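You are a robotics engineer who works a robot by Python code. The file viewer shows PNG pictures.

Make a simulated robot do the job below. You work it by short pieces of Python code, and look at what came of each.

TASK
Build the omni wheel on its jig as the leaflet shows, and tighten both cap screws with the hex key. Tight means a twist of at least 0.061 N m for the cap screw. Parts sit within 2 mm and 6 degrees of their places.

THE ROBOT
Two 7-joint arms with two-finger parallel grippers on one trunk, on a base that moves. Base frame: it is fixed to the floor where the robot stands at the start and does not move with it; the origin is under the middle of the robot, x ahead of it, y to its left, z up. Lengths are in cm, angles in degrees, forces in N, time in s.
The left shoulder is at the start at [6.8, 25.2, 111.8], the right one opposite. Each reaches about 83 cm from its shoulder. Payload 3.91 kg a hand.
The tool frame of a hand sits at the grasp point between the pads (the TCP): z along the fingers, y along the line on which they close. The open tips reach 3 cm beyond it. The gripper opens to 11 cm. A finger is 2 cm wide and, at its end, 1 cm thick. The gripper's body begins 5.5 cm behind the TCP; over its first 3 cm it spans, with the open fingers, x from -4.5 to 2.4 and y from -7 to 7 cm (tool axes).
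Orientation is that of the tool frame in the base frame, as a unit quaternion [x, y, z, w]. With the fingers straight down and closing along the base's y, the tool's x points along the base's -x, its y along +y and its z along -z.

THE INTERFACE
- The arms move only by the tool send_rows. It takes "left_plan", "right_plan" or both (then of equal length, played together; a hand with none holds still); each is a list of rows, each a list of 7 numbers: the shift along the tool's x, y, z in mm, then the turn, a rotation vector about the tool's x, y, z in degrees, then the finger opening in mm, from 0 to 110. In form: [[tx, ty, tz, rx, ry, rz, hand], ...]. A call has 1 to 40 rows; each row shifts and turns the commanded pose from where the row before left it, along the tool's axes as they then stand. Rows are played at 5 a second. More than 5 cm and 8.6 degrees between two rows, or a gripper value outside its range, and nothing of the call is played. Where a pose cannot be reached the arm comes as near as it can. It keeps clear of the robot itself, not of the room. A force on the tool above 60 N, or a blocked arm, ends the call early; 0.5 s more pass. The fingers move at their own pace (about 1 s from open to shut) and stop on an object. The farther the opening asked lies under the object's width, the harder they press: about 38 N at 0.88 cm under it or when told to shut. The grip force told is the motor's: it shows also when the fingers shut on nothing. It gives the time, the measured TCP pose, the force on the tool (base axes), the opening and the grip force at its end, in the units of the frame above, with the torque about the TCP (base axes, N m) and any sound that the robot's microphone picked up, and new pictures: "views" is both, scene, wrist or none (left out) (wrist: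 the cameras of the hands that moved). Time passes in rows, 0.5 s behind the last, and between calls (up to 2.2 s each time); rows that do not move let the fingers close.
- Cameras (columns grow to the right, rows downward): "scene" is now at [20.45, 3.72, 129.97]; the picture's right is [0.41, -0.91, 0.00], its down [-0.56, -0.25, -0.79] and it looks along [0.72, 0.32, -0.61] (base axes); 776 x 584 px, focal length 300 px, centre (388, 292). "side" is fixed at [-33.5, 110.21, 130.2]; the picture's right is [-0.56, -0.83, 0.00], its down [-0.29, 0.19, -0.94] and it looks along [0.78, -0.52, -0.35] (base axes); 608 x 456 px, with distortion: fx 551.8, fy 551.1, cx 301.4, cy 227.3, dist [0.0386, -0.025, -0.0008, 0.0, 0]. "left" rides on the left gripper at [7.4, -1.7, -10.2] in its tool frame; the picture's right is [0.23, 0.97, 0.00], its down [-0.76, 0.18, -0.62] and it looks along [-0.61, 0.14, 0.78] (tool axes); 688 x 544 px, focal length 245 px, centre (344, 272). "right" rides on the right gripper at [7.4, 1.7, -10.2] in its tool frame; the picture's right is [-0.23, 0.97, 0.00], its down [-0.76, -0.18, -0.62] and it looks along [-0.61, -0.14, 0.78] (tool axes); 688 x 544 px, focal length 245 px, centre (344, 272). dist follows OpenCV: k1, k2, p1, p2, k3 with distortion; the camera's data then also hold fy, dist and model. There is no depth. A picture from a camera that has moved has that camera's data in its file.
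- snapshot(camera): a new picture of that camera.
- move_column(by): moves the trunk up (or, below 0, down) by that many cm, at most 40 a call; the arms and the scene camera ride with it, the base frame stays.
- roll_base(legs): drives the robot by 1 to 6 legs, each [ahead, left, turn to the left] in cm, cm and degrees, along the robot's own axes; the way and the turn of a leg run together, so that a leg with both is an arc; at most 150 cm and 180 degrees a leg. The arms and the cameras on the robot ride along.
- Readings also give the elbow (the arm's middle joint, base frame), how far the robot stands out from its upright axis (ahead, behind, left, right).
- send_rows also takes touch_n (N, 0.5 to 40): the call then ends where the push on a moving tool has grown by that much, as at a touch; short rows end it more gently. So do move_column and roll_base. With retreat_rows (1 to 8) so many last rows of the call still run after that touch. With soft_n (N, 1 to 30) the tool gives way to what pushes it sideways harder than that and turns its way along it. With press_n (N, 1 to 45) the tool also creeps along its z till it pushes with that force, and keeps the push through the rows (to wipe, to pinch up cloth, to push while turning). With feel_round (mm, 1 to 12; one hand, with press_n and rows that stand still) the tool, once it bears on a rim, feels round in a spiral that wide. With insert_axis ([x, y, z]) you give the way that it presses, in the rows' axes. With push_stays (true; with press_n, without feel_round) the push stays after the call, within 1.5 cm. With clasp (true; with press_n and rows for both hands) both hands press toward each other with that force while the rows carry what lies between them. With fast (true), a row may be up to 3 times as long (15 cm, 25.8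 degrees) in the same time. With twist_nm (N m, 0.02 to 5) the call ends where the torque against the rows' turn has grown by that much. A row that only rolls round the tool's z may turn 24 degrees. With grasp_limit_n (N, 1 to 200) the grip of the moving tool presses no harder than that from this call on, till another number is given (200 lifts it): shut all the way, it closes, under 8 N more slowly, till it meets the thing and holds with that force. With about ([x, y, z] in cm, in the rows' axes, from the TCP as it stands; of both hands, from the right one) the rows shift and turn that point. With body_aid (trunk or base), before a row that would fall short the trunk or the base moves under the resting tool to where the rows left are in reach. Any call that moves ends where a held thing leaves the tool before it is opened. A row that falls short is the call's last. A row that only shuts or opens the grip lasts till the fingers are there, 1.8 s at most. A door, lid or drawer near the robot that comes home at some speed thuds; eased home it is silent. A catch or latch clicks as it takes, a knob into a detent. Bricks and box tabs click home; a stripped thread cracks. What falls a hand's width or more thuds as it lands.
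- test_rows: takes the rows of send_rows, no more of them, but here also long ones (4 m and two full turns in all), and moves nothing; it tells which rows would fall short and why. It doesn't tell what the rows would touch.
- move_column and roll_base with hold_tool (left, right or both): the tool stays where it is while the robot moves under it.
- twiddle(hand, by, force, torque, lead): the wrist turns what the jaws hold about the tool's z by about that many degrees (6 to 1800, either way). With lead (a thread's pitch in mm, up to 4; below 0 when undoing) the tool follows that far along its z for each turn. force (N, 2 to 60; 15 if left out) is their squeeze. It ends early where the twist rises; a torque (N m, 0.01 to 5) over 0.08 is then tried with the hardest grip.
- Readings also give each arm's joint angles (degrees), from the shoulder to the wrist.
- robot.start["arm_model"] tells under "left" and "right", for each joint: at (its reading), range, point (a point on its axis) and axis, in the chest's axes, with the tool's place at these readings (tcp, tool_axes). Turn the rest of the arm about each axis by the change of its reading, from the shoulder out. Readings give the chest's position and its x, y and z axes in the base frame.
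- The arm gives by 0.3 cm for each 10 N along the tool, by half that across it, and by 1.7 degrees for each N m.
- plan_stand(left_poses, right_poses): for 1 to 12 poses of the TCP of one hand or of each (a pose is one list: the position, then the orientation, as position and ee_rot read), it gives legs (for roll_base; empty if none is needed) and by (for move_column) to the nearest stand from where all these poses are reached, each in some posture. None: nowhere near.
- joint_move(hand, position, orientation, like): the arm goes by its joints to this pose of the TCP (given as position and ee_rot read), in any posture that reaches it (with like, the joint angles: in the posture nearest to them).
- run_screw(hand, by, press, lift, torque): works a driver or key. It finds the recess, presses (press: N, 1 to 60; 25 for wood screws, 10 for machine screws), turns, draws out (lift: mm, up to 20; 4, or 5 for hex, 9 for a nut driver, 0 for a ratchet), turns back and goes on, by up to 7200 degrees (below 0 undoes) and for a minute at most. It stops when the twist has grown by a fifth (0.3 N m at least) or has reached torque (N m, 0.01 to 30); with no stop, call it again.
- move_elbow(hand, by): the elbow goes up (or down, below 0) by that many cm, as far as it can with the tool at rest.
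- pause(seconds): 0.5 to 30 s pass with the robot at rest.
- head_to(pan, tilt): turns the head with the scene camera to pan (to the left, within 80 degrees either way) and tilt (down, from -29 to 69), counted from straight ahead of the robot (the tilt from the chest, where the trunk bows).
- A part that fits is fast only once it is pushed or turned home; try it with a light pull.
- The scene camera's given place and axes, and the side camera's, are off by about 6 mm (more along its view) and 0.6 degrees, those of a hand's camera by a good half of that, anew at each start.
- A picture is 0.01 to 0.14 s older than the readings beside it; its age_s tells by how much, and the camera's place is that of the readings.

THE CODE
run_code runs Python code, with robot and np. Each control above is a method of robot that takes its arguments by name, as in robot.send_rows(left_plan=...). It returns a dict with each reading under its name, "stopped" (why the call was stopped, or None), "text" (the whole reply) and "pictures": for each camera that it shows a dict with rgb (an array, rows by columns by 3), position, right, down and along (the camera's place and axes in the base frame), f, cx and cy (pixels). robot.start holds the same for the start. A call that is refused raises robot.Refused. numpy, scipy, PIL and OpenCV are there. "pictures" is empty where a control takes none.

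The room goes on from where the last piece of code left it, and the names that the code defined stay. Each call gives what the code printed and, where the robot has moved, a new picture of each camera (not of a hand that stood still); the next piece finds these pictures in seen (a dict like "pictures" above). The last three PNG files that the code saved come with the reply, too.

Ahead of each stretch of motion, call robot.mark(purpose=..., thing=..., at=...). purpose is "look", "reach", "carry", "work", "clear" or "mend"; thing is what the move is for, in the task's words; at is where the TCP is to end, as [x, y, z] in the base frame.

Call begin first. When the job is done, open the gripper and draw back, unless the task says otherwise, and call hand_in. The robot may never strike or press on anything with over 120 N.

Request:
begin()

```text
The code runs in /workdir/runs/start0.
t: 0.0
left_position: [35.64, 48.45, 112.14]
left_ee_rot: [-0.001, 1.0, 0.0, 0.001]
left_force: [-0.1, -0.4, 0.3]
left_ft_torque: [-0.01, -0.01, 0.0]
left_grip_width: 11.01
left_gripper_force: 0.1
left_joint angles: [43.8, 116.1, -0.7, 109.8, 119.1, -95.4, 17.6]
left_elbow: [6.01, 54.99, 126.66]
right_position: [43.05, -34.58, 117.04]
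right_ee_rot: [0.0, 1.0, 0.0, 0.001]
right_force: [1.0, 0.9, -0.2]
right_ft_torque: [-0.01, 0.02, 0.0]
right_grip_width: 11.0
right_gripper_force: 0.0
right_joint angles: [12.1, 132.0, 33.7, 103.0, -48.5, 90.8, -148.0]
right_elbow: [15.63, -48.59, 133.99]
trunk travel left (down, up): [-38.2, 13.2]
robot x, y, heading: [-0.21, -0.15, 0.0]
stands out: [48.1, 29.7, 62.6, 56.9]
chest position: [4.98, 0.01, 112.81]
chest axes: [[0.8798, 0.0, -0.4754], [0.0, 1.0, 0.0], [0.4754, 0.0, 0.8798]]
head pan, tilt: [24.1, 37.7]
at 0 s; pictures: scene, right, left, side
```

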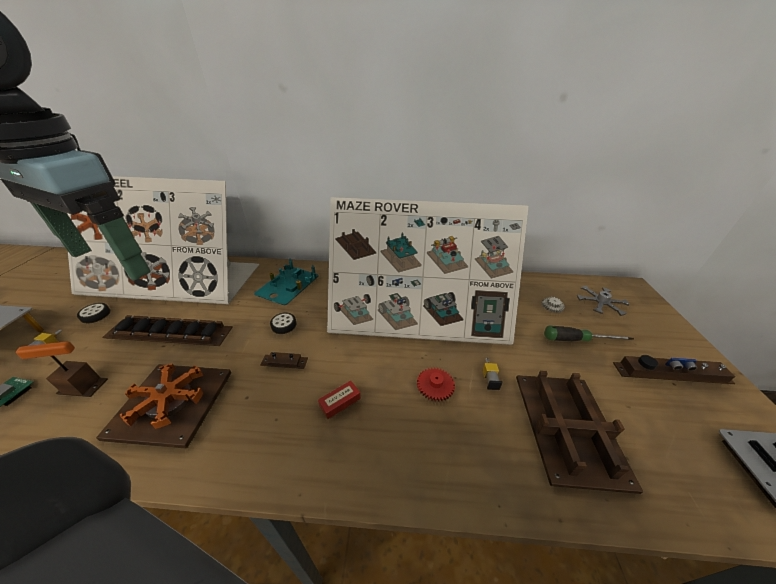

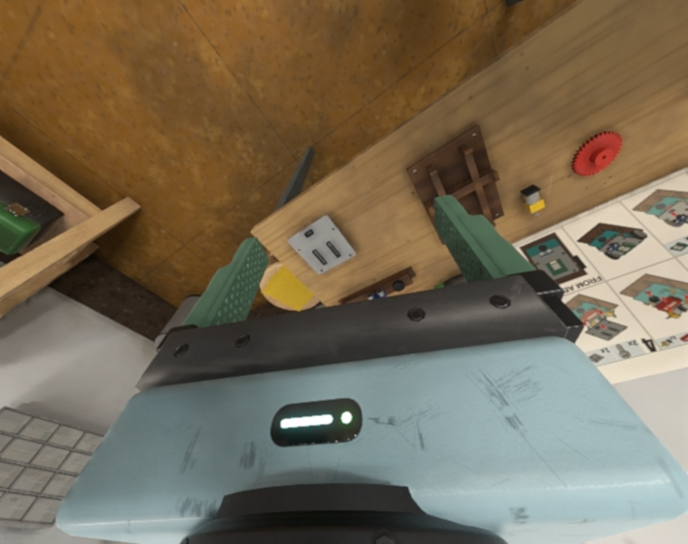

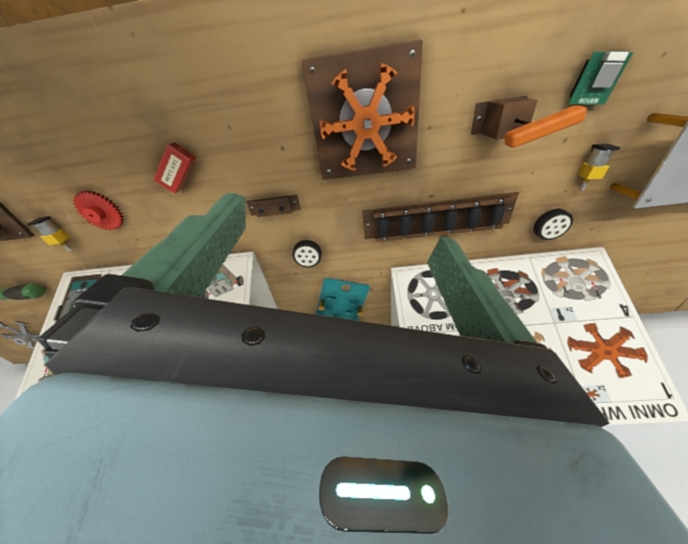

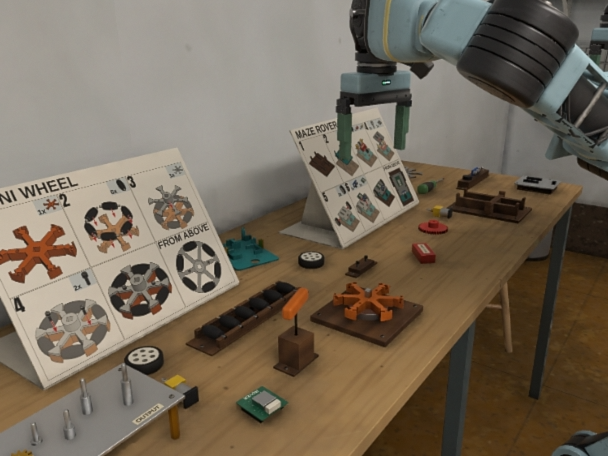

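```python
from PIL import Image
import cv2
print(robot.start.keys())
P=robot.start['pictures']
for k,v in P.items():
    print(k,{a:(b if a!='rgb' else b.shape) for a,b in v.items()})
def crop(pic,box,s,name):
    im=Image.fromarray(np.asarray(pic['rgb'] if isinstance(pic,dict) else pic).astype(np.uint8)).crop(box)
    im=im.resize((int(im.width*s),int(im.height*s)),Image.LANCZOS); im.save(name)
crop(P['side'],(0,140,250,400),4.5,'a.png')
crop(P['scene'],(0,160,330,460),4,'b.png')
crop(P['left'],(230,20,688,430),3,'c.png')
print(robot.start['arm_model'])
print(robot.start['text'])
```

```text
dict_keys(['stopped', 'text', 't', 'left_position', 'left_ee_rot', 'left_force', 'left_ft_torque', 'left_grip_width', 'left_gripper_force', 'left_joint angles', 'left_elbow', 'right_position', 'right_ee_rot', 'right_force', 'right_ft_torque', 'right_grip_width', 'right_gripper_force', 'right_joint angles', 'right_elbow', 'trunk travel left (down, up)', 'robot x, y, heading', 'stands out', 'chest position', 'chest axes', 'head pan, tilt', 'pictures', 'arm_model'])
scene {'position': array([ 20.45,   3.72, 129.97]), 'right': array([ 0.4088, -0.9126,  0.    ]), 'down': array([-0.5585, -0.2502, -0.7909]), 'along': array([ 0.7218,  0.3234, -0.612 ]), 'f': 299.8, 'cx': 388.0, 'cy': 292.0, 'age_s': 0.055, 'rgb': (584, 776, 3)}
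right {'position': array([ 35.53, -32.86, 127.42]), 'right': array([ 2.294e-01,  9.733e-01, -2.000e-04]), 'down': array([ 0.7602, -0.179 ,  0.6246]), 'along': array([ 0.608 , -0.1434, -0.7809]), 'f': 245.4, 'cx': 344.0, 'cy': 272.0, 'age_s': 0.021, 'rgb': (544, 688, 3)}
left {'position': array([ 28.29,  46.71, 122.18]), 'right': array([-0.2284,  0.9736,  0.0013]), 'down': array([0.7605, 0.1776, 0.6246]), 'along': array([ 0.6079,  0.1436, -0.781 ]), 'f': 245.4, 'cx': 344.0, 'cy': 272.0, 'age_s': 0.051, 'rgb': (544, 688, 3)}
side {'position': array([-33.5 , 110.21, 130.2 ]), 'right': array([-0.5593, -0.829 ,  0.    ]), 'down': array([-0.2865,  0.1933, -0.9384]), 'along': array([ 0.7779, -0.5248, -0.3455]), 'f': 551.8, 'cx': 301.4, 'cy': 227.3, 'fy': 551.1, 'dist': array([ 0.0386, -0.025 , -0.0008,  0.    ,  0.    ]), 'model': 'radial', 'age_s': 0.054, 'rgb': (456, 608, 3)}
{'left': {'at': [43.77, 116.05, -0.72, 109.81, 119.08, -95.45, 17.59], 'range': [[-66.0, 170.0], [-23.0, 147.0], [-147.0, 147.0], [2.0, 144.0], [-164.0, 164.0], [-115.0, 115.0], [-172.0, 172.0]], 'point': [[2.0, 18.2, 0.0], [2.0, 25.2, 0.0], [-1.03, 34.17, 3.17], [-5.92, 55.11, 12.61], [1.72, 54.71, 19.46], [18.22, 48.46, 30.65], [20.84, 48.47, 25.82]], 'axis': [[0.0, -1.0, 0.0], [0.7221, 0.0, 0.6918], [0.3038, -0.8984, -0.3172], [0.6124, 0.4392, -0.6573], [-0.7896, 0.2993, -0.5357], [-0.264, -0.9538, -0.1438], [-0.4765, -0.0007, 0.8792]], 'slides': [False, False, False, False, False, False, False], 'tcp': [27.27, 48.47, 13.95], 'tool_axes': [[-0.8792, -0.0017, -0.4765], [-0.0018, 1.0, -0.0002], [0.4765, 0.0007, -0.8792]]}, 'right': {'at': [12.12, 132.0, 33.72, 102.99, -48.53, 90.78, -147.99], 'range': [[-66.0, 170.0], [-23.0, 147.0], [-147.0, 147.0], [2.0, 144.0], [-164.0, 164.0], [-115.0, 115.0], [-172.0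, 172.0]], 'point': [[2.0, -18.2, 0.0], [2.0, -25.2, 0.0], [0.6, -32.62, 6.53], [-0.49, -48.82, 23.5], [6.86, -45.54, 29.9], [22.31, -34.49, 38.59], [24.93, -34.49, 33.75]], 'axis': [[0.0, -1.0, 0.0], [-0.9777, 0.0, -0.2099], [-0.1404, -0.7432, 0.6542], [-0.6724, 0.5565, 0.4879], [0.7397, 0.5289, 0.4161], [-0.4651, 0.8486, -0.2519], [0.4762, 0.0, -0.8793]], 'slides': [False, False, False, False, False, False, False], 'tcp': [31.36, -34.49, 21.88], 'tool_axes': [[-0.8793, 0.0014, -0.4762], [0.0012, 1.0, 0.0007], [0.4762, 0.0, -0.8793]]}}
t: 0.0
left_position: [35.64, 48.45, 112.14]
left_ee_rot: [-0.001, 1.0, 0.0, 0.001]
left_force: [-0.1, -0.4, 0.3]
left_ft_torque: [-0.01, -0.01, 0.0]
left_grip_width: 11.01
left_gripper_force: 0.1
left_joint angles: [43.8, 116.1, -0.7, 109.8, 119.1, -95.4, 17.6]
left_elbow: [6.01, 54.99, 126.66]
right_position: [43.05, -34.58, 117.04]
right_ee_rot: [0.0, 1.0, 0.0, 0.001]
right_force: [1.0, 0.9, -0.2]
right_ft_torque: [-0.01, 0.02, 0.0]
right_grip_width: 11.0
right_gripper_force: 0.0
right_joint angles: [12.1, 132.0, 33.7, 103.0, -48.5, 90.8, -148.0]
right_elbow: [15.63, -48.59, 133.99]
trunk travel left (down, up): [-38.2, 13.2]
robot x, y, heading: [-0.21, -0.15, 0.0]
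stands out: [48.1, 29.7, 62.6, 56.9]
chest position: [4.98, 0.01, 112.81]
chest axes: [[0.8798, 0.0, -0.4754], [0.0, 1.0, 0.0], [0.4754, 0.0, 0.8798]]
head pan, tilt: [24.1, 37.7]
at 0 s; pictures: a.png, b.png, c.png
```

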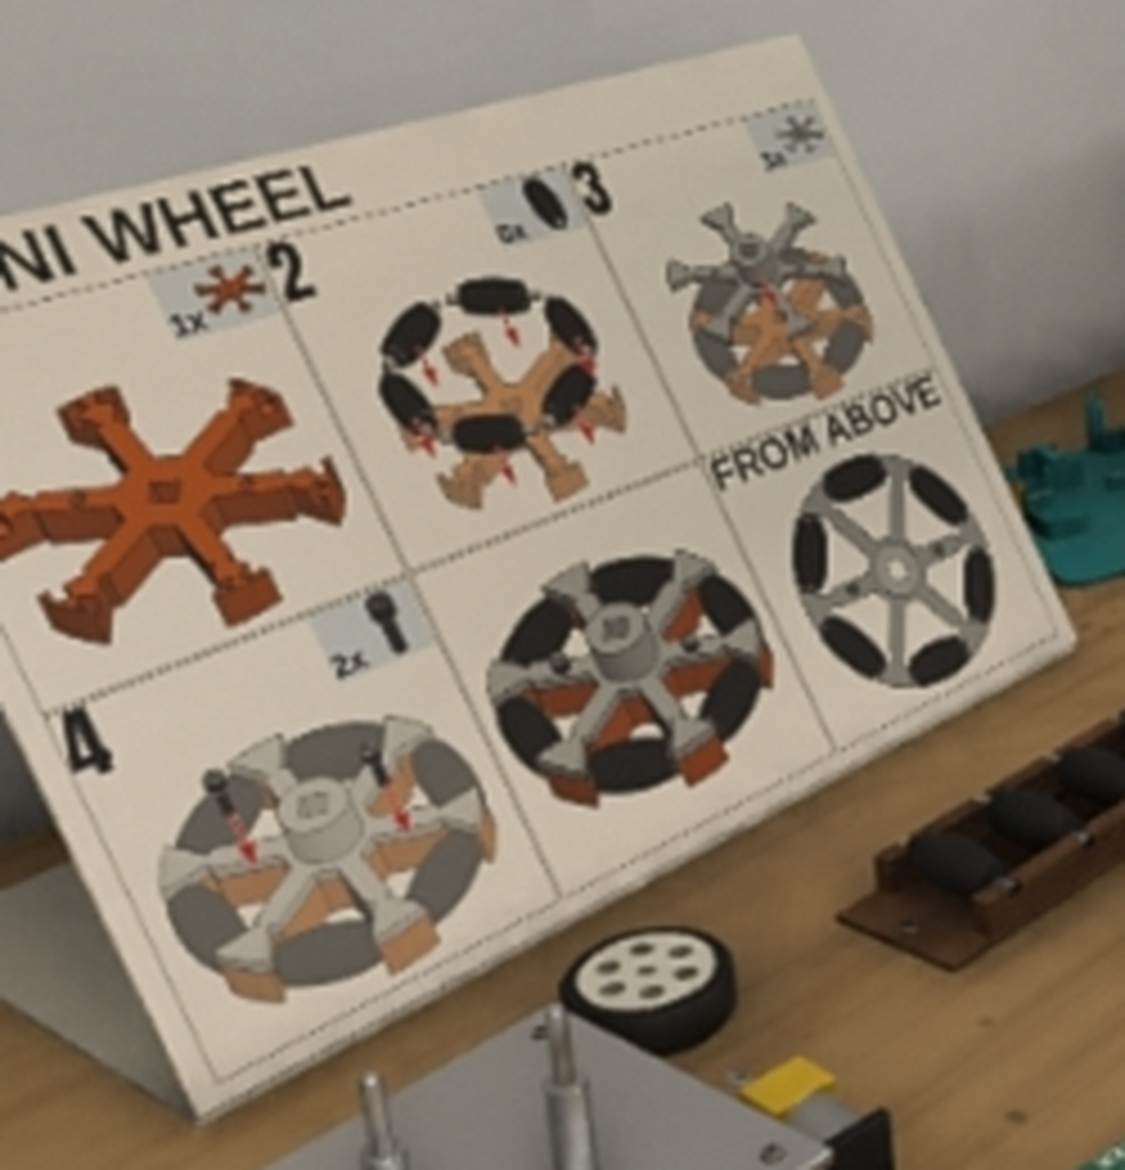

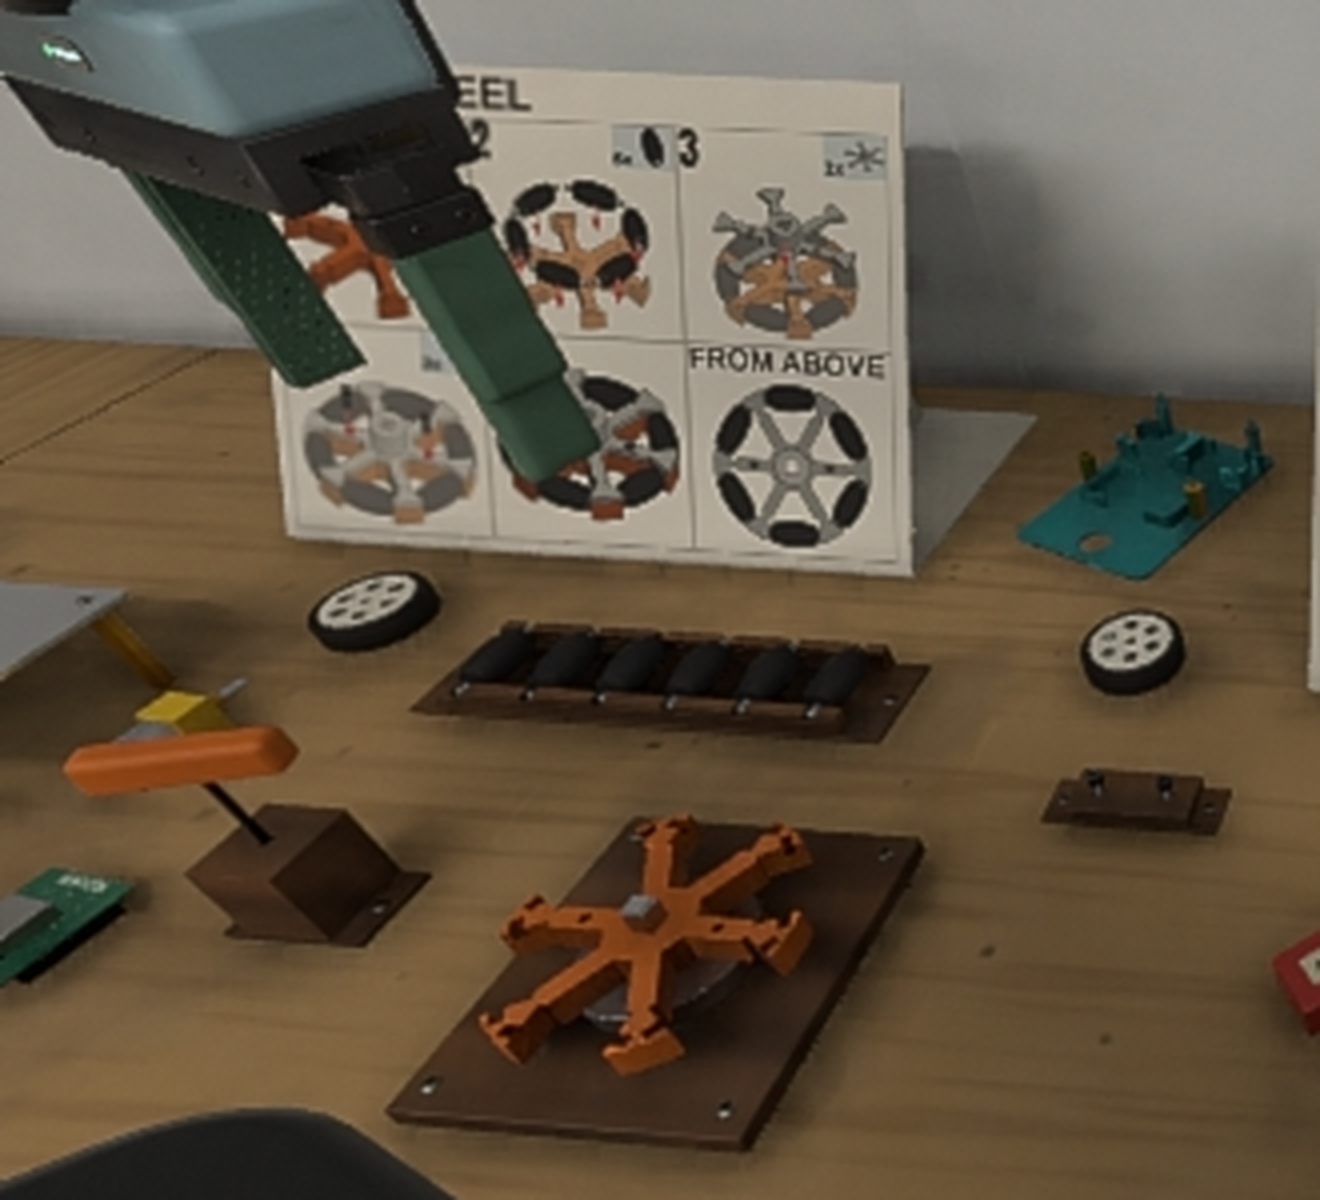

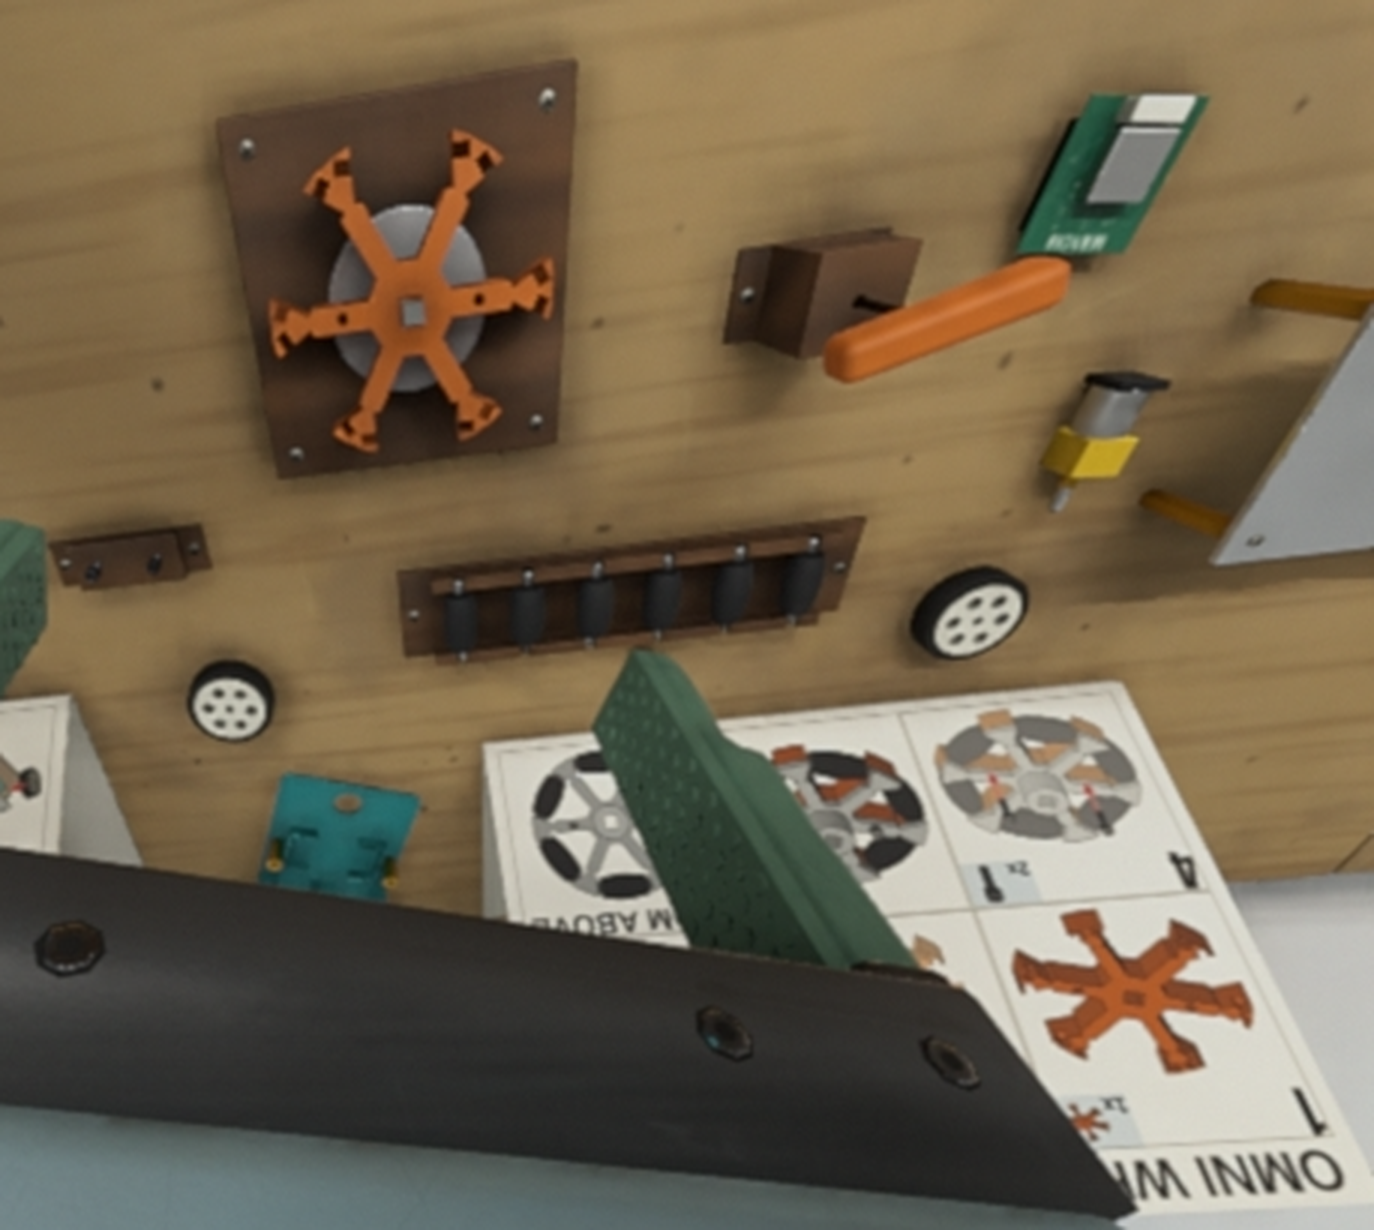

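```python
np.set_printoptions(precision=2,suppress=True,linewidth=160)
def ray(p,u,v):
    if 'dist' in p:
        K=np.array([[p['f'],0,p['cx']],[0,p.get('fy',p['f']),p['cy']],[0,0,1.]])
        x,y=cv2.undistortPoints(np.array([[[u,v]]],float),K,np.array(p['dist']))[0,0]
    else:
        x=(u-p['cx'])/p['f'];y=(v-p['cy'])/p['f']
    d=np.array(p['along'])+x*np.array(p['right'])+y*np.array(p['down'])
    return np.array(p['position'],float),d/np.linalg.norm(d)
def onz(p,u,v,z):
    o,d=ray(p,u,v); return o+d*(z-o[2])/d[2]
def tri(obs):
    A=np.zeros((3,3));b=np.zeros(3);R=[]
    for p,u,v in obs:
        o,d=ray(p,u,v);M=np.eye(3)-np.outer(d,d);A+=M;b+=M@o;R.append((o,M))
    X=np.linalg.solve(A,b); return X,[float(np.linalg.norm(M@(X-o))) for o,M in R]
def proj(p,X):
    X=np.atleast_2d(X)-p['position']
    z=X@p['along'];x=X@p['right']/z;y=X@p['down']/z
    if 'dist' in p:
        k1,k2,p1,p2,k3=p['dist'];r=x*x+y*y;f=1+k1*r+k2*r*r+k3*r**3
        x,y=x*f+2*p1*x*y+p2*(r+2*x*x),y*f+p1*(r+2*y*y)+2*p2*x*y
    return np.stack([p['cx']+p['f']*x,p['cy']+p.get('fy',p['f'])*y],1)
S,L,D,Rr=P['scene'],P['left'],P['side'],P['right']
def sc(u,v): return (S,u/4,160+v/4)
def lc(u,v): return (L,230+u/3,20+v/3)
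for n,o in dict(peg=[sc(640,907),lc(413,312)],
  j1=[sc(430,1085),lc(547,97)],j2=[sc(725,1108),lc(247,147)],j3=[sc(885,853),lc(296,453)],j4=[sc(638,835),lc(535,421)],
  rackscrew=[sc(889,701),lc(413,613)],r1=[sc(812,712),lc(458,585)],r6=[sc(457,691),lc(814,541)],
  s1=[sc(1095,776),lc(155,563)],s2=[sc(1165,783),lc(93,571)],
  hex=[sc(268,840),lc(858,303)],knot=[sc(987,951),lc(157,384)],knot2=[sc(654,745),lc(603,528)],wheel=[sc(1130,641),lc(230,708)]).items():
    print(n,*tri(o))
crop(S,(500,260,776,460),5,'a.png')
crop(D,(170,230,450,390),5,'b.png')
crop(D,(400,150,608,250),6,'c.png')
```

```text
peg [32.18 50.69 86.82] [0.0036523004231922515, 0.00365230042319539]
j1 [24.29 54.12 83.44] [0.05011486102930699, 0.05011486102930337]
j2 [28.49 42.84 83.18] [0.051534268897567355, 0.051534268897568895]
j3 [39.94 47.08 83.03] [0.005442999908978703, 0.005442999908978946]
j4 [35.68 58.28 83.44] [0.03960111426651466, 0.03960111426650585]
rackscrew [47.67 55.68 82.32] [0.022506674372929886, 0.02250667437292408]
r1 [44.75 57.37 83.59] [0.01746893273547553, 0.017468932735467572]
r6 [37.69 74.79 84.42] [0.013760281253305964, 0.013760281253289262]
s1 [47.26 40.6  83.79] [0.015032051660939287, 0.015032051660953177]
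s2 [48.5  37.27 83.65] [0.06749985217449474, 0.06749985217450513]
hex [27.69 68.17 87.31] [0.0019012626043657308, 0.0019012626043696137]
knot [38.53 39.7  81.78] [0.10710564418456214, 0.10710564418456221]
knot2 [40.29 64.5  82.23] [0.046794652668961885, 0.046794652668947265]
wheel [56.24 45.95 83.32] [0.07390183160776648, 0.07390183160778516]
at 0 s; pictures: a.png, b.png, c.png
```

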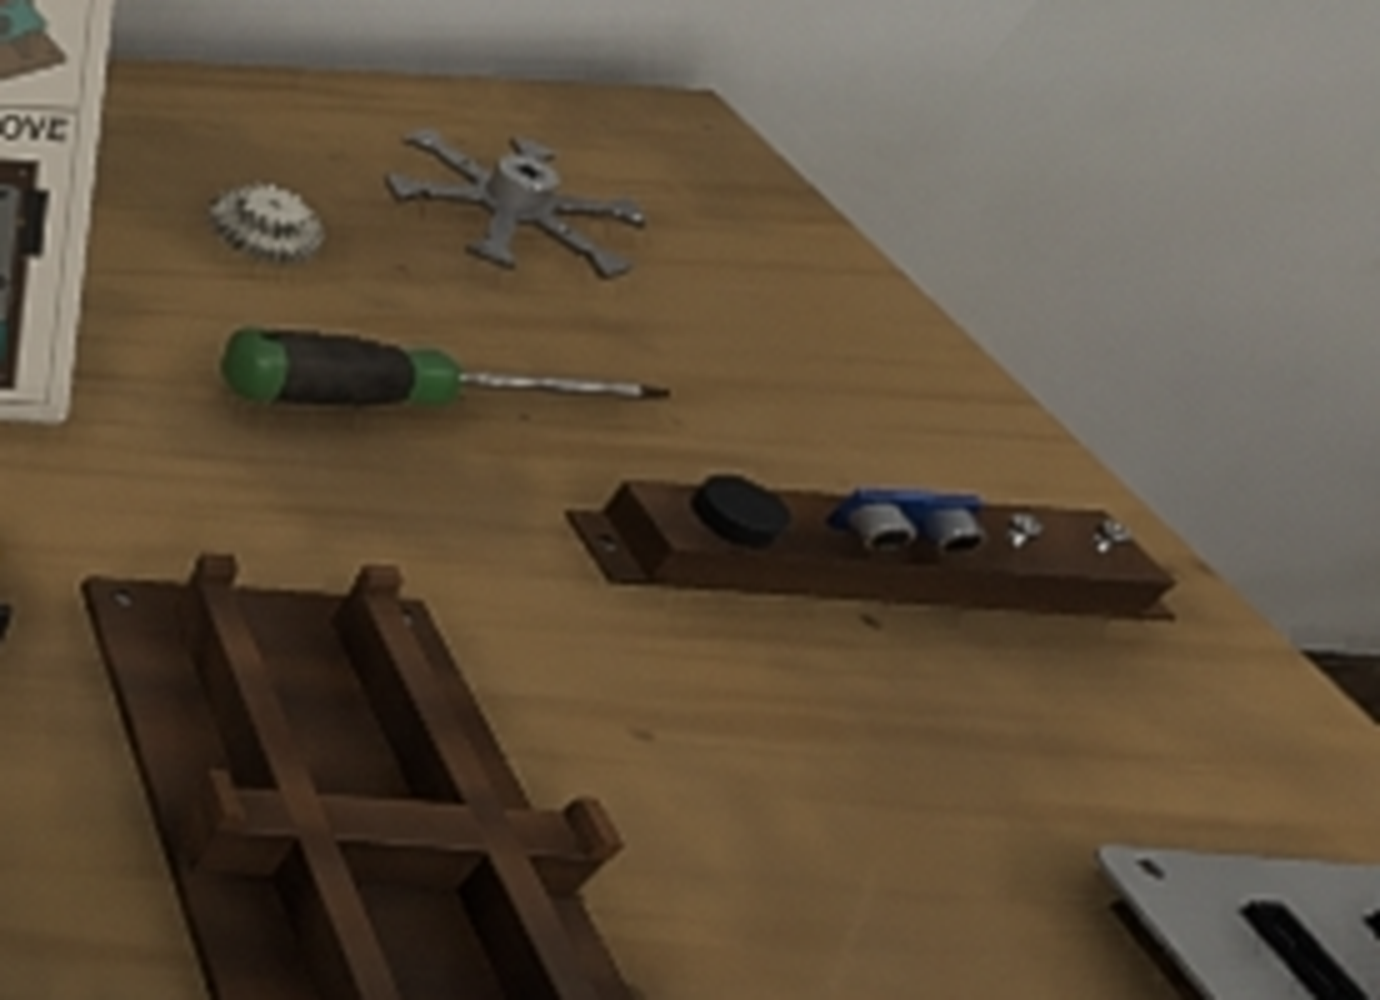

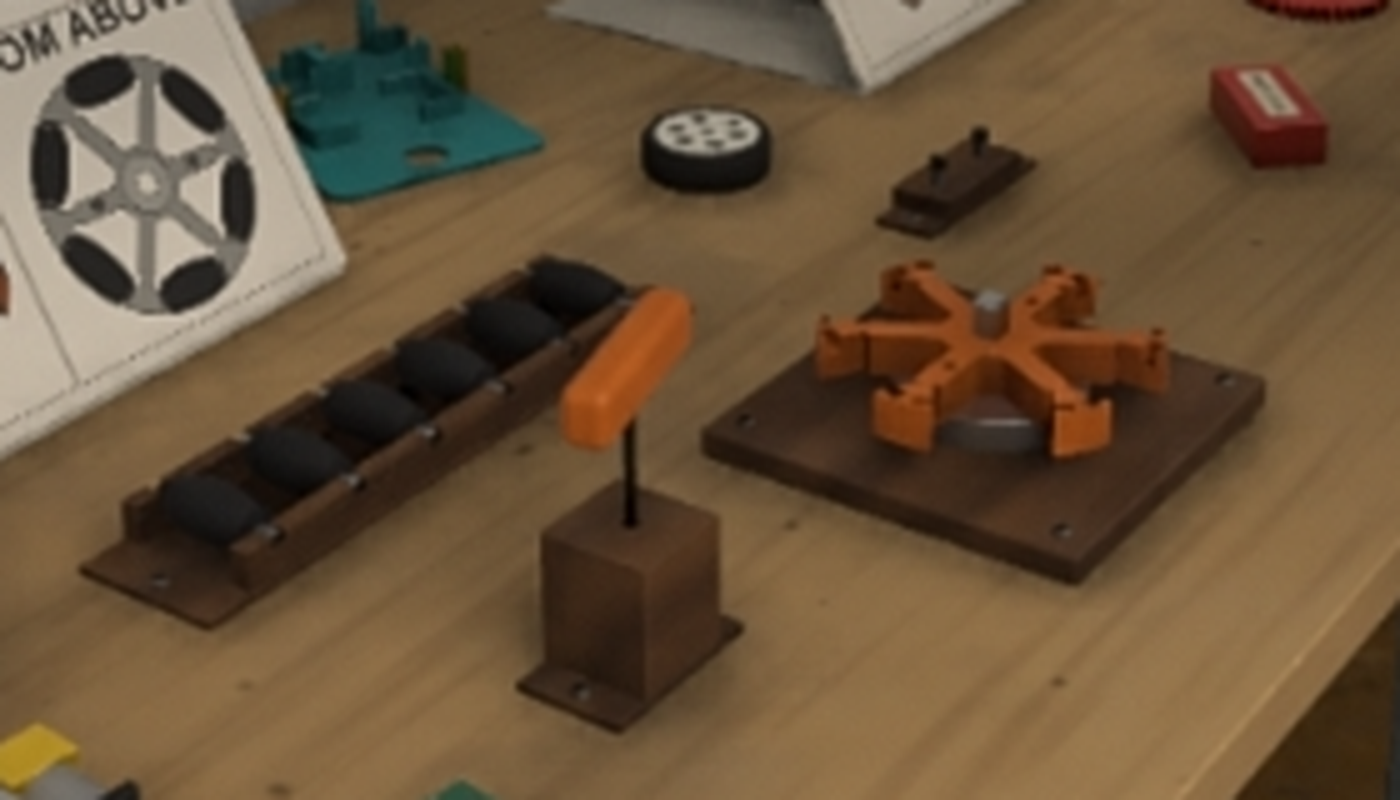

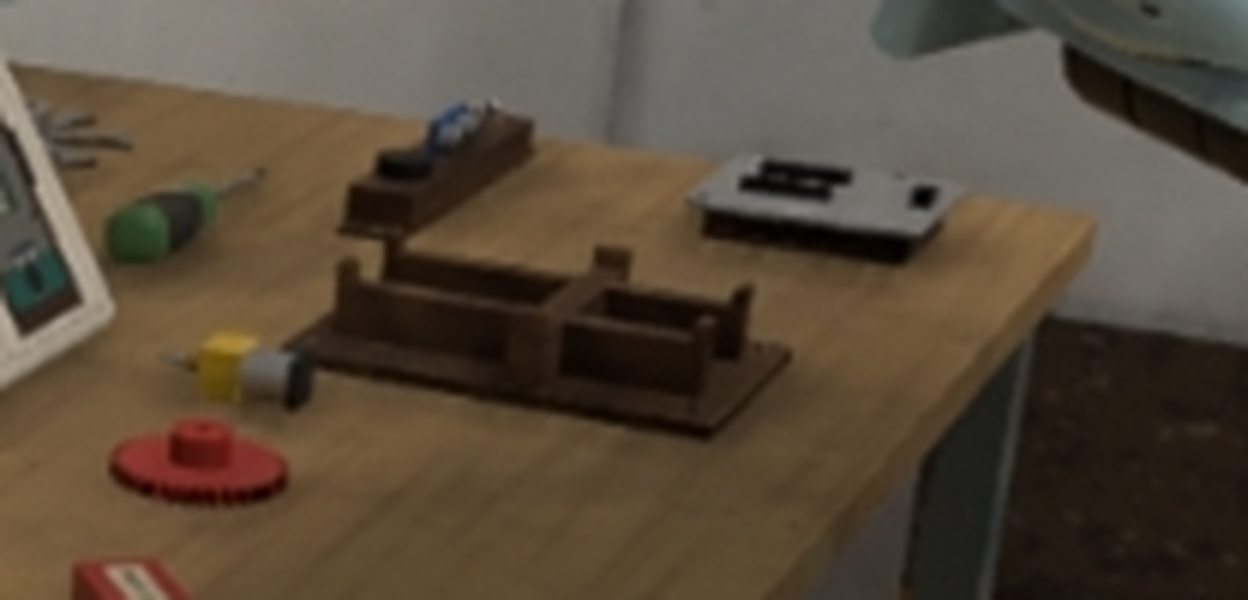

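```python
from scipy.spatial.transform import Rotation as Ro, Slerp
from scipy.optimize import least_squares
import pickle
print('plate',onz(S,500+522/5,260+203/5,82.2))
print('edge',onz(S,140,502,82),onz(S,776,563,82),'back',onz(S,642,278,82),onz(S,240,258,82))
print('leaflets',onz(S,228,303,82),onz(S,72,294,82),onz(S,328,333,82),onz(S,513,344,82))
print('leaf top',tri([(S,225,181),(D,177,148)]),tri([(S,331,198),(D,290,130)]))
print('handle',tri([sc(70,768),lc(1065,275)]),tri([sc(292,745),lc(835,358)]))
state=dict(robot.start)
LOG=[]
def Rz(yaw):  # fingers down, yaw about base z
    return Ro.from_euler('z',yaw,degrees=True)*Ro.from_quat([0,1,0,0])
def pose(h='left',s=None):
    s=s or state
    return np.array(s[h+'_position'],float),Ro.from_quat(s[h+'_ee_rot'])
def yawof(R):
    y=R.apply([0,1,0]);return np.degrees(np.arctan2(-y[0],y[1]))
def upd(r,tag=''):
    for k,v in r.items():
        if k!='pictures': state[k]=v
    for c,p in r.get('pictures',{}).items():
        LOG.append(dict(cam=c,pic=p,tag=tag,st={k:v for k,v in state.items() if k not in('pictures','arm_model')}))
    return r
for c in ('left','scene','side','right'):
    LOG.append(dict(cam=c,pic=P[c],tag='start',st={k:v for k,v in state.items() if k not in('pictures','arm_model')}))
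def rows_from(poses,p0,R0):
    out=[]
    for p,R,g in poses:
        out.append([*(R0.inv().apply(p-p0)*10),*(R0.inv()*R).as_rotvec(degrees=True),g]);p0,R0=p,R
    return [[float(x) for x in r] for r in out]
p0,R0=pose()
tests=[((46.7,58.1,87),20),((32.2+4.3,50.7+1.6,88),110),((32.2+4.3,50.7+1.6,88),-70),((32.2-4.3,50.7-1.6,88),110),((32.2-4.3,50.7-1.6,88),-70),((39.7,75.5,87),20),((32,55,88),50),((32,46,88),-10),((27.7,68.2,95),20)]
for p,y in tests:
    r=robot.test_rows(left_plan=rows_from([(np.array(p),Rz(y),30)],p0,R0)); print(p,y,r['text'])
r=robot.snapshot(camera='left');print(r['text']);print({k:v for k,v in r['pictures']['left'].items() if k!='rgb'})
```

```text
plate [ 95.78 -22.06  82.2 ]
edge [20.14 40.87 82.  ] [ 47.42 -35.46  82.  ] back [111.73 -32.82  82.  ] [74.02 77.4  82.  ]
leaflets [56.6  63.68 82.  ] [ 42.77 103.48  82.  ] [57.99 35.15 82.  ] [71.38 -2.72 82.  ]
leaf top (array([ 71.42,  69.56, 106.86]), [0.0770121387514654, 0.07701213875143699]) (array([ 73.56,  41.  , 106.82]), [0.42192140010744716, 0.4219214001074549])
handle (array([25.49, 70.83, 93.07]), [0.022355351635258588, 0.022355351635242434]) (array([29.7 , 65.23, 92.47]), [0.25507970155850956, 0.25507970155851184])
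(46.7, 58.1, 87) 20 every row is in reach
(36.5, 52.300000000000004, 88) 110 every row is in reach
(36.5, 52.300000000000004, 88) -70 every row is in reach
(27.900000000000002, 49.1, 88) 110 every row is in reach
(27.900000000000002, 49.1, 88) -70 every row is in reach
(39.7, 75.5, 87) 20 every row is in reach
(32, 55, 88) 50 every row is in reach
(32, 46, 88) -10 every row is in reach
(27.7, 68.2, 95) 20 every row is in reach
taken
{'position': array([ 28.29,  46.71, 122.18]), 'right': array([-0.23,  0.97,  0.  ]), 'down': array([0.76, 0.18, 0.62]), 'along': array([ 0.61,  0.14, -0.78]), 'f': 245.4, 'cx': 344.0, 'cy': 272.0, 'age_s': 0.051}
at 0 s; pictures: scene, side
```

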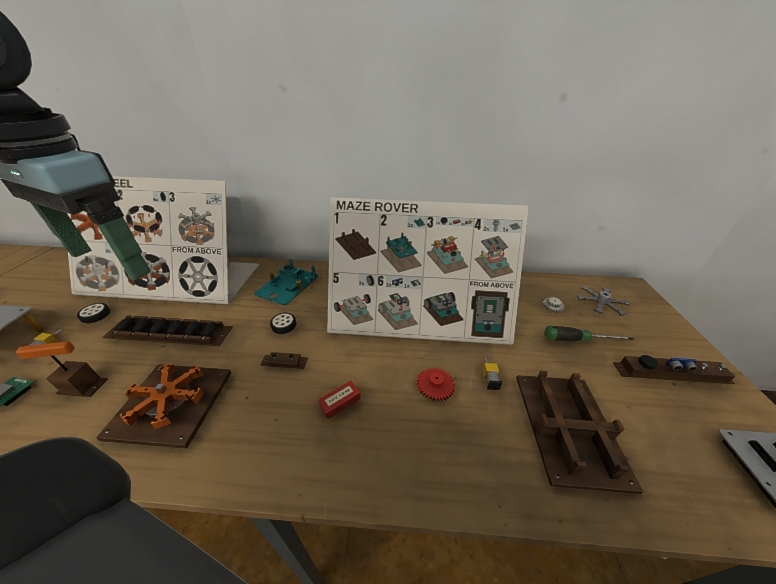

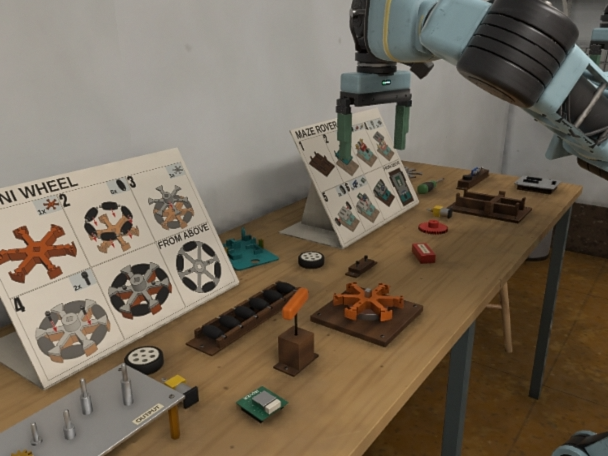

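```python
from scipy.ndimage import gaussian_filter1d
def plan(wps,h='left',v=3.2,w=7.5,blend=0.6,start=None,minrows=2):
    """wps: list of (pos, yaw or Rotation, opening). Rounded corners, eased ends."""
    p0,R0=start if start is not None else pose(h)
    g0=GR[h]
    Ps=[p0];Rs=[R0];Gs=[g0]
    for p,y,g in wps:
        Ps.append(np.array(p,float));Rs.append(y if isinstance(y,Ro) else Rz(y));Gs.append(Gs[-1] if g is None else g)
    T=[0]
    for i in range(1,len(Ps)):
        T.append(T[-1]+max(np.linalg.norm(Ps[i]-Ps[i-1])/v,np.degrees((Rs[i-1].inv()*Rs[i]).magnitude())/w,1e-3))
    T=np.array(T);Ps=np.array(Ps)
    N=600;tt=np.linspace(0,T[-1],N)
    Q=np.stack([np.interp(tt,T,Ps[:,k]) for k in range(3)],1)
    if len(wps)>1 and blend>0:
        sg=blend*0.5/T[-1]*N
        ext=np.concatenate([2*Q[0]-Q[:0:-1],Q,2*Q[-1]-Q[-2::-1]])
        Q=gaussian_filter1d(ext,sg,axis=0)[N-1:2*N-1]
    n=max(minrows,int(np.ceil(T[-1]+ (1.6 if T[-1]>1 else 0.8))))
    sp=np.minimum(1,np.minimum((np.arange(n)+1)/2.5,(n-np.arange(n))/2.5));s=np.cumsum(sp)/sp.sum()*T[-1];s[-1]=T[-1]
    sl=Slerp(T,Ro.concatenate(Rs))
    poses=[(np.array([np.interp(t,tt,Q[:,k]) for k in range(3)]),sl(min(t,T[-1])),float(np.interp(t,T,Gs))) for t in s]
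    return rows_from(poses,p0,R0),poses
GR={'left':110.,'right':110.}
def show(r,h='left'):
    p,R=pose(h)
    print('t',r.get('t'),'pos',p,'yaw %.2f'%yawof(R),'zaxis',np.round(R.apply([0,0,1])*57.3,2)[:2],'F',r[h+'_force'],'T',r[h+'_ft_torque'],'w',r[h+'_grip_width'],r[h+'_gripper_force'],'stop',r['stopped'])
    for l in r['text'].split('\n'):
        if not l.startswith(('t:','left_','right_','trunk','robot x','stands','chest','head')): print('   >',l)
def go(wps,h='left',views='wrist',tag='',v=3.2,w=7.5,blend=0.6,start=None,hold=0,minrows=2,**kw):
    rows,poses=plan(wps,h,v,w,blend,start,minrows)
    rows+= [[0,0,0,0,0,0,rows[-1][6]]]*hold
    for i in range(0,len(rows),40):
        last=i+40>=len(rows)
        r=robot.send_rows(**{h+'_plan':rows[i:i+40]},**({'views':views} if views and last else {}),**kw);upd(r,tag)
        if r['stopped']:break
    GR[h]=rows[-1][6];CMD[h]=poses[-1][:2]
    show(r,h);return r
CMD={}
robot.mark(purpose='reach',thing='roller 1',at=[46.7,58.1,86.5])
r=go([((35,52,95),20,36)],tag='w1')
print(r['text'])
crop(r['pictures']['left'],(200,0,560,300),4,'a.png')
```

```text
t 2.1 pos [34.76 52.03 94.89] yaw 19.81 zaxis [-0.19 -0.27] F [0.5, -0.5, 0.2] T [0.0, -0.02, 0.01] w 3.56 0.0 stop None
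   > left joints allow a turn about the tool's z of: [210.0, -170.0]
t: 2.1
left_position: [34.76, 52.03, 94.89]
left_ee_rot: [-0.172, 0.985, -0.002, -0.002]
left_force: [0.5, -0.5, 0.2]
left_ft_torque: [0.0, -0.02, 0.01]
left_grip_width: 3.56
left_gripper_force: 0.0
left_joint angles: [50.0, 109.6, -32.3, 116.1, 103.0, -74.1, 35.0]
left_elbow: [5.56, 57.11, 121.86]
right_position: [43.05, -34.58, 117.05]
right_ee_rot: [0.0, 1.0, 0.0, 0.001]
right_force: [-0.3, -0.9, 0.1]
right_ft_torque: [-0.02, -0.01, -0.02]
right_grip_width: 11.0
right_gripper_force: 0.0
right_joint angles: [12.1, 132.0, 33.7, 103.0, -48.5, 90.8, -148.0]
right_elbow: [15.63, -48.59, 133.99]
left joints allow a turn about the tool's z of: [210.0, -170.0]
trunk travel left (down, up): [-38.2, 13.2]
robot x, y, heading: [-0.21, -0.15, 0.0]
stands out: [48.1, 29.7, 64.0, 56.9]
chest position: [4.98, 0.01, 112.81]
chest axes: [[0.8798, 0.0, -0.4753], [0.0, 1.0, 0.0], [0.4753, 0.0, 0.8798]]
head pan, tilt: [24.1, 37.7]
at 2 s; pictures: scene, left, side, a.png
```

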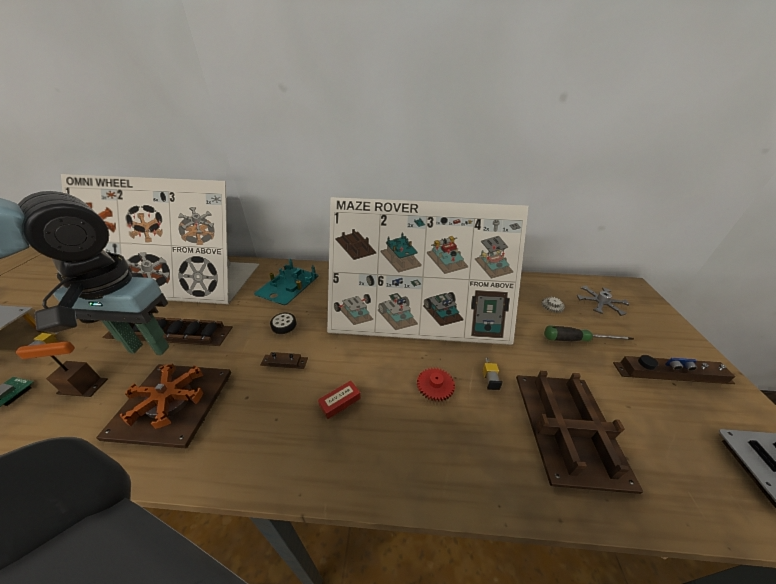

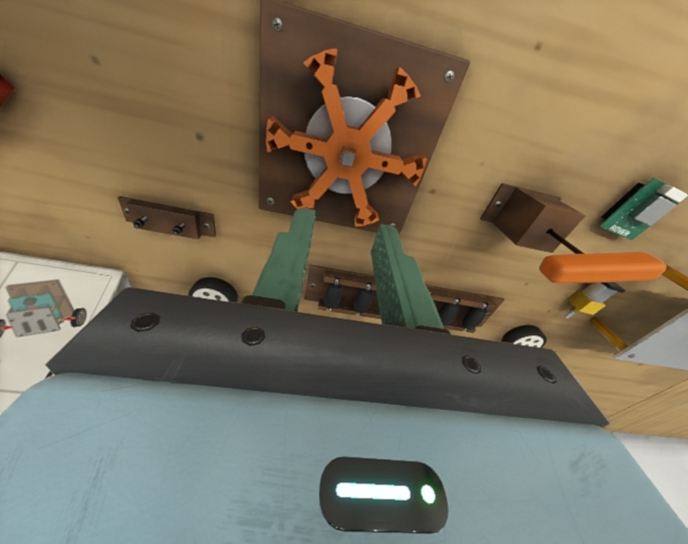

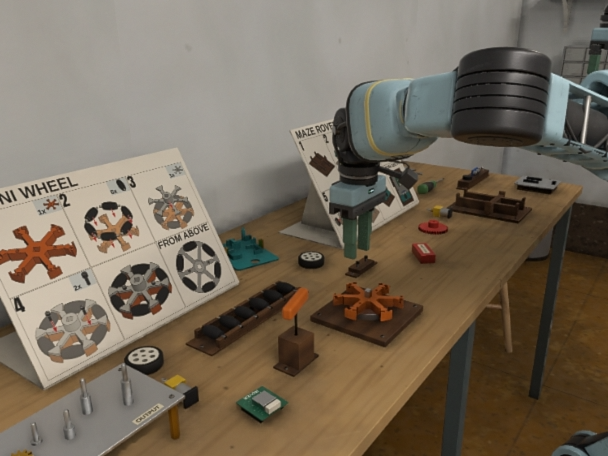

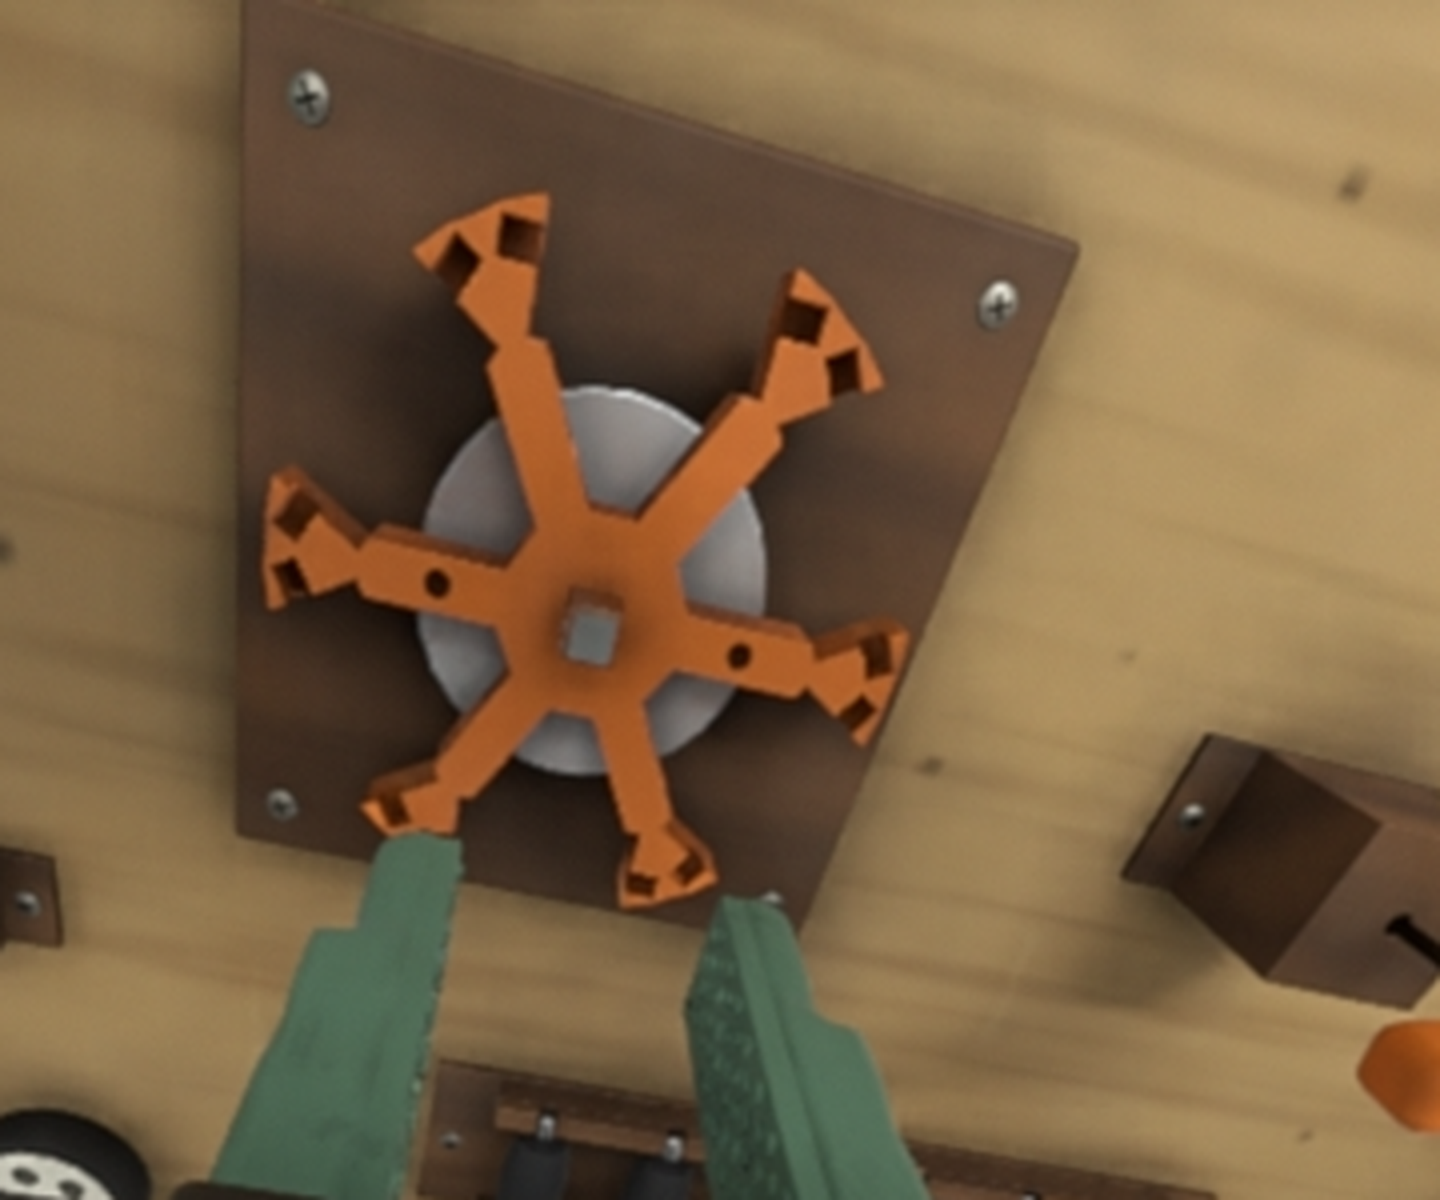

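```python
np.set_printoptions(precision=3,suppress=True,linewidth=160)
def keep(tag=''):
    for c,p in seen.items():
        LOG.append(dict(cam=c,pic=p,tag=tag+'_seen',st={k:v for k,v in state.items() if k not in('pictures','arm_model')}))
keep('w1')
for e in LOG:
    if e['cam']=='left':
        p,R=pose('left',e['st']);c=e['pic']
        print(e['tag'],e['st']['left_position'],e['st']['left_ee_rot'],c['position'],R.inv().apply(c['position']-p),R.inv().apply(c['right']),R.inv().apply(c['along']),c['age_s'])
r2=robot.snapshot(camera='left');print(r2.keys(),r2['pictures']['left']['position'])
W1=seen['left']
print(np.abs(W1['rgb'].astype(int)-r['pictures']['left']['rgb']).mean(),np.abs(W1['rgb'].astype(int)-r2['pictures']['left']['rgb']).mean())
def w(u,v): return (W1,200+u/4,v/4)
for n,o in dict(peg=[w(590,636),lc(413,312)],j1=[w(997,304),lc(547,97)],j2=[w(309,97),lc(247,147)],j3=[w(282,804),lc(296,453)],h1=[w(437,583),lc(343,319)],h2=[w(739,656),lc(479,299)]).items():
    print(n,*tri(o))
def ortho(p,c,z,half,yaw=20,s=80,interp=cv2.INTER_CUBIC):
    hx,hy=(half,half) if np.isscalar(half) else half
    a=np.radians(yaw);U=np.array([np.cos(a),np.sin(a),0]);V=np.array([-np.sin(a),np.cos(a),0])
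    jj,ii=np.meshgrid(np.arange(int(2*hx*s))+.5,np.arange(int(2*hy*s))+.5)
    X=np.array([c[0],c[1],z])+(hy-ii/s)[...,None]*U+(hx-jj/s)[...,None]*V
    uv=proj(p,X.reshape(-1,3)).reshape(ii.shape+(2,)).astype(np.float32)-.5
    return cv2.remap(np.ascontiguousarray(p['rgb']),uv[...,0],uv[...,1],interp)
Image.fromarray(ortho(W1,(32.2,50.7),85.8,7)).save('a.png')
```

```text
start [35.64, 48.45, 112.14] [-0.001, 1.0, 0.0, 0.001] [ 28.29  46.71 122.18] [  7.333  -1.725 -10.055] [ 0.226  0.974 -0.002] [-0.607  0.142  0.782] 0.051
w1 [34.76, 52.03, 94.89] [-0.172, 0.985, -0.002, -0.002] [ 28.69  47.91 105.07] [  7.154  -1.852 -10.141] [0.228 0.974 0.001] [-0.607  0.141  0.782] 0.052
w1_seen [34.76, 52.03, 94.89] [-0.172, 0.985, -0.002, -0.002] [ 28.69  47.91 105.07] [  7.154  -1.852 -10.141] [0.228 0.974 0.001] [-0.607  0.141  0.782] 0.052
dict_keys(['stopped', 'text', 'taken', 'pictures']) [ 28.69  47.91 105.07]
1.5490997634518924 4.752373496637027
peg [32.191 50.552 87.011] [0.12400549380000206, 0.1240054937999966]
j1 [24.021 54.761 80.095] [0.02499109463944417, 0.024991094639445408]
j2 [28.647 42.82  83.053] [0.10777380497535416, 0.1077738049753549]
j3 [39.887 47.035 83.205] [0.0393948417169383, 0.039394841716941]
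h1 [33.155 47.891 86.14 ] [0.05939871037733733, 0.059398710377351206]
h2 [31.441 53.719 83.734] [0.0946831868878124, 0.09468318688781403]
at 2 s; pictures: a.png
```

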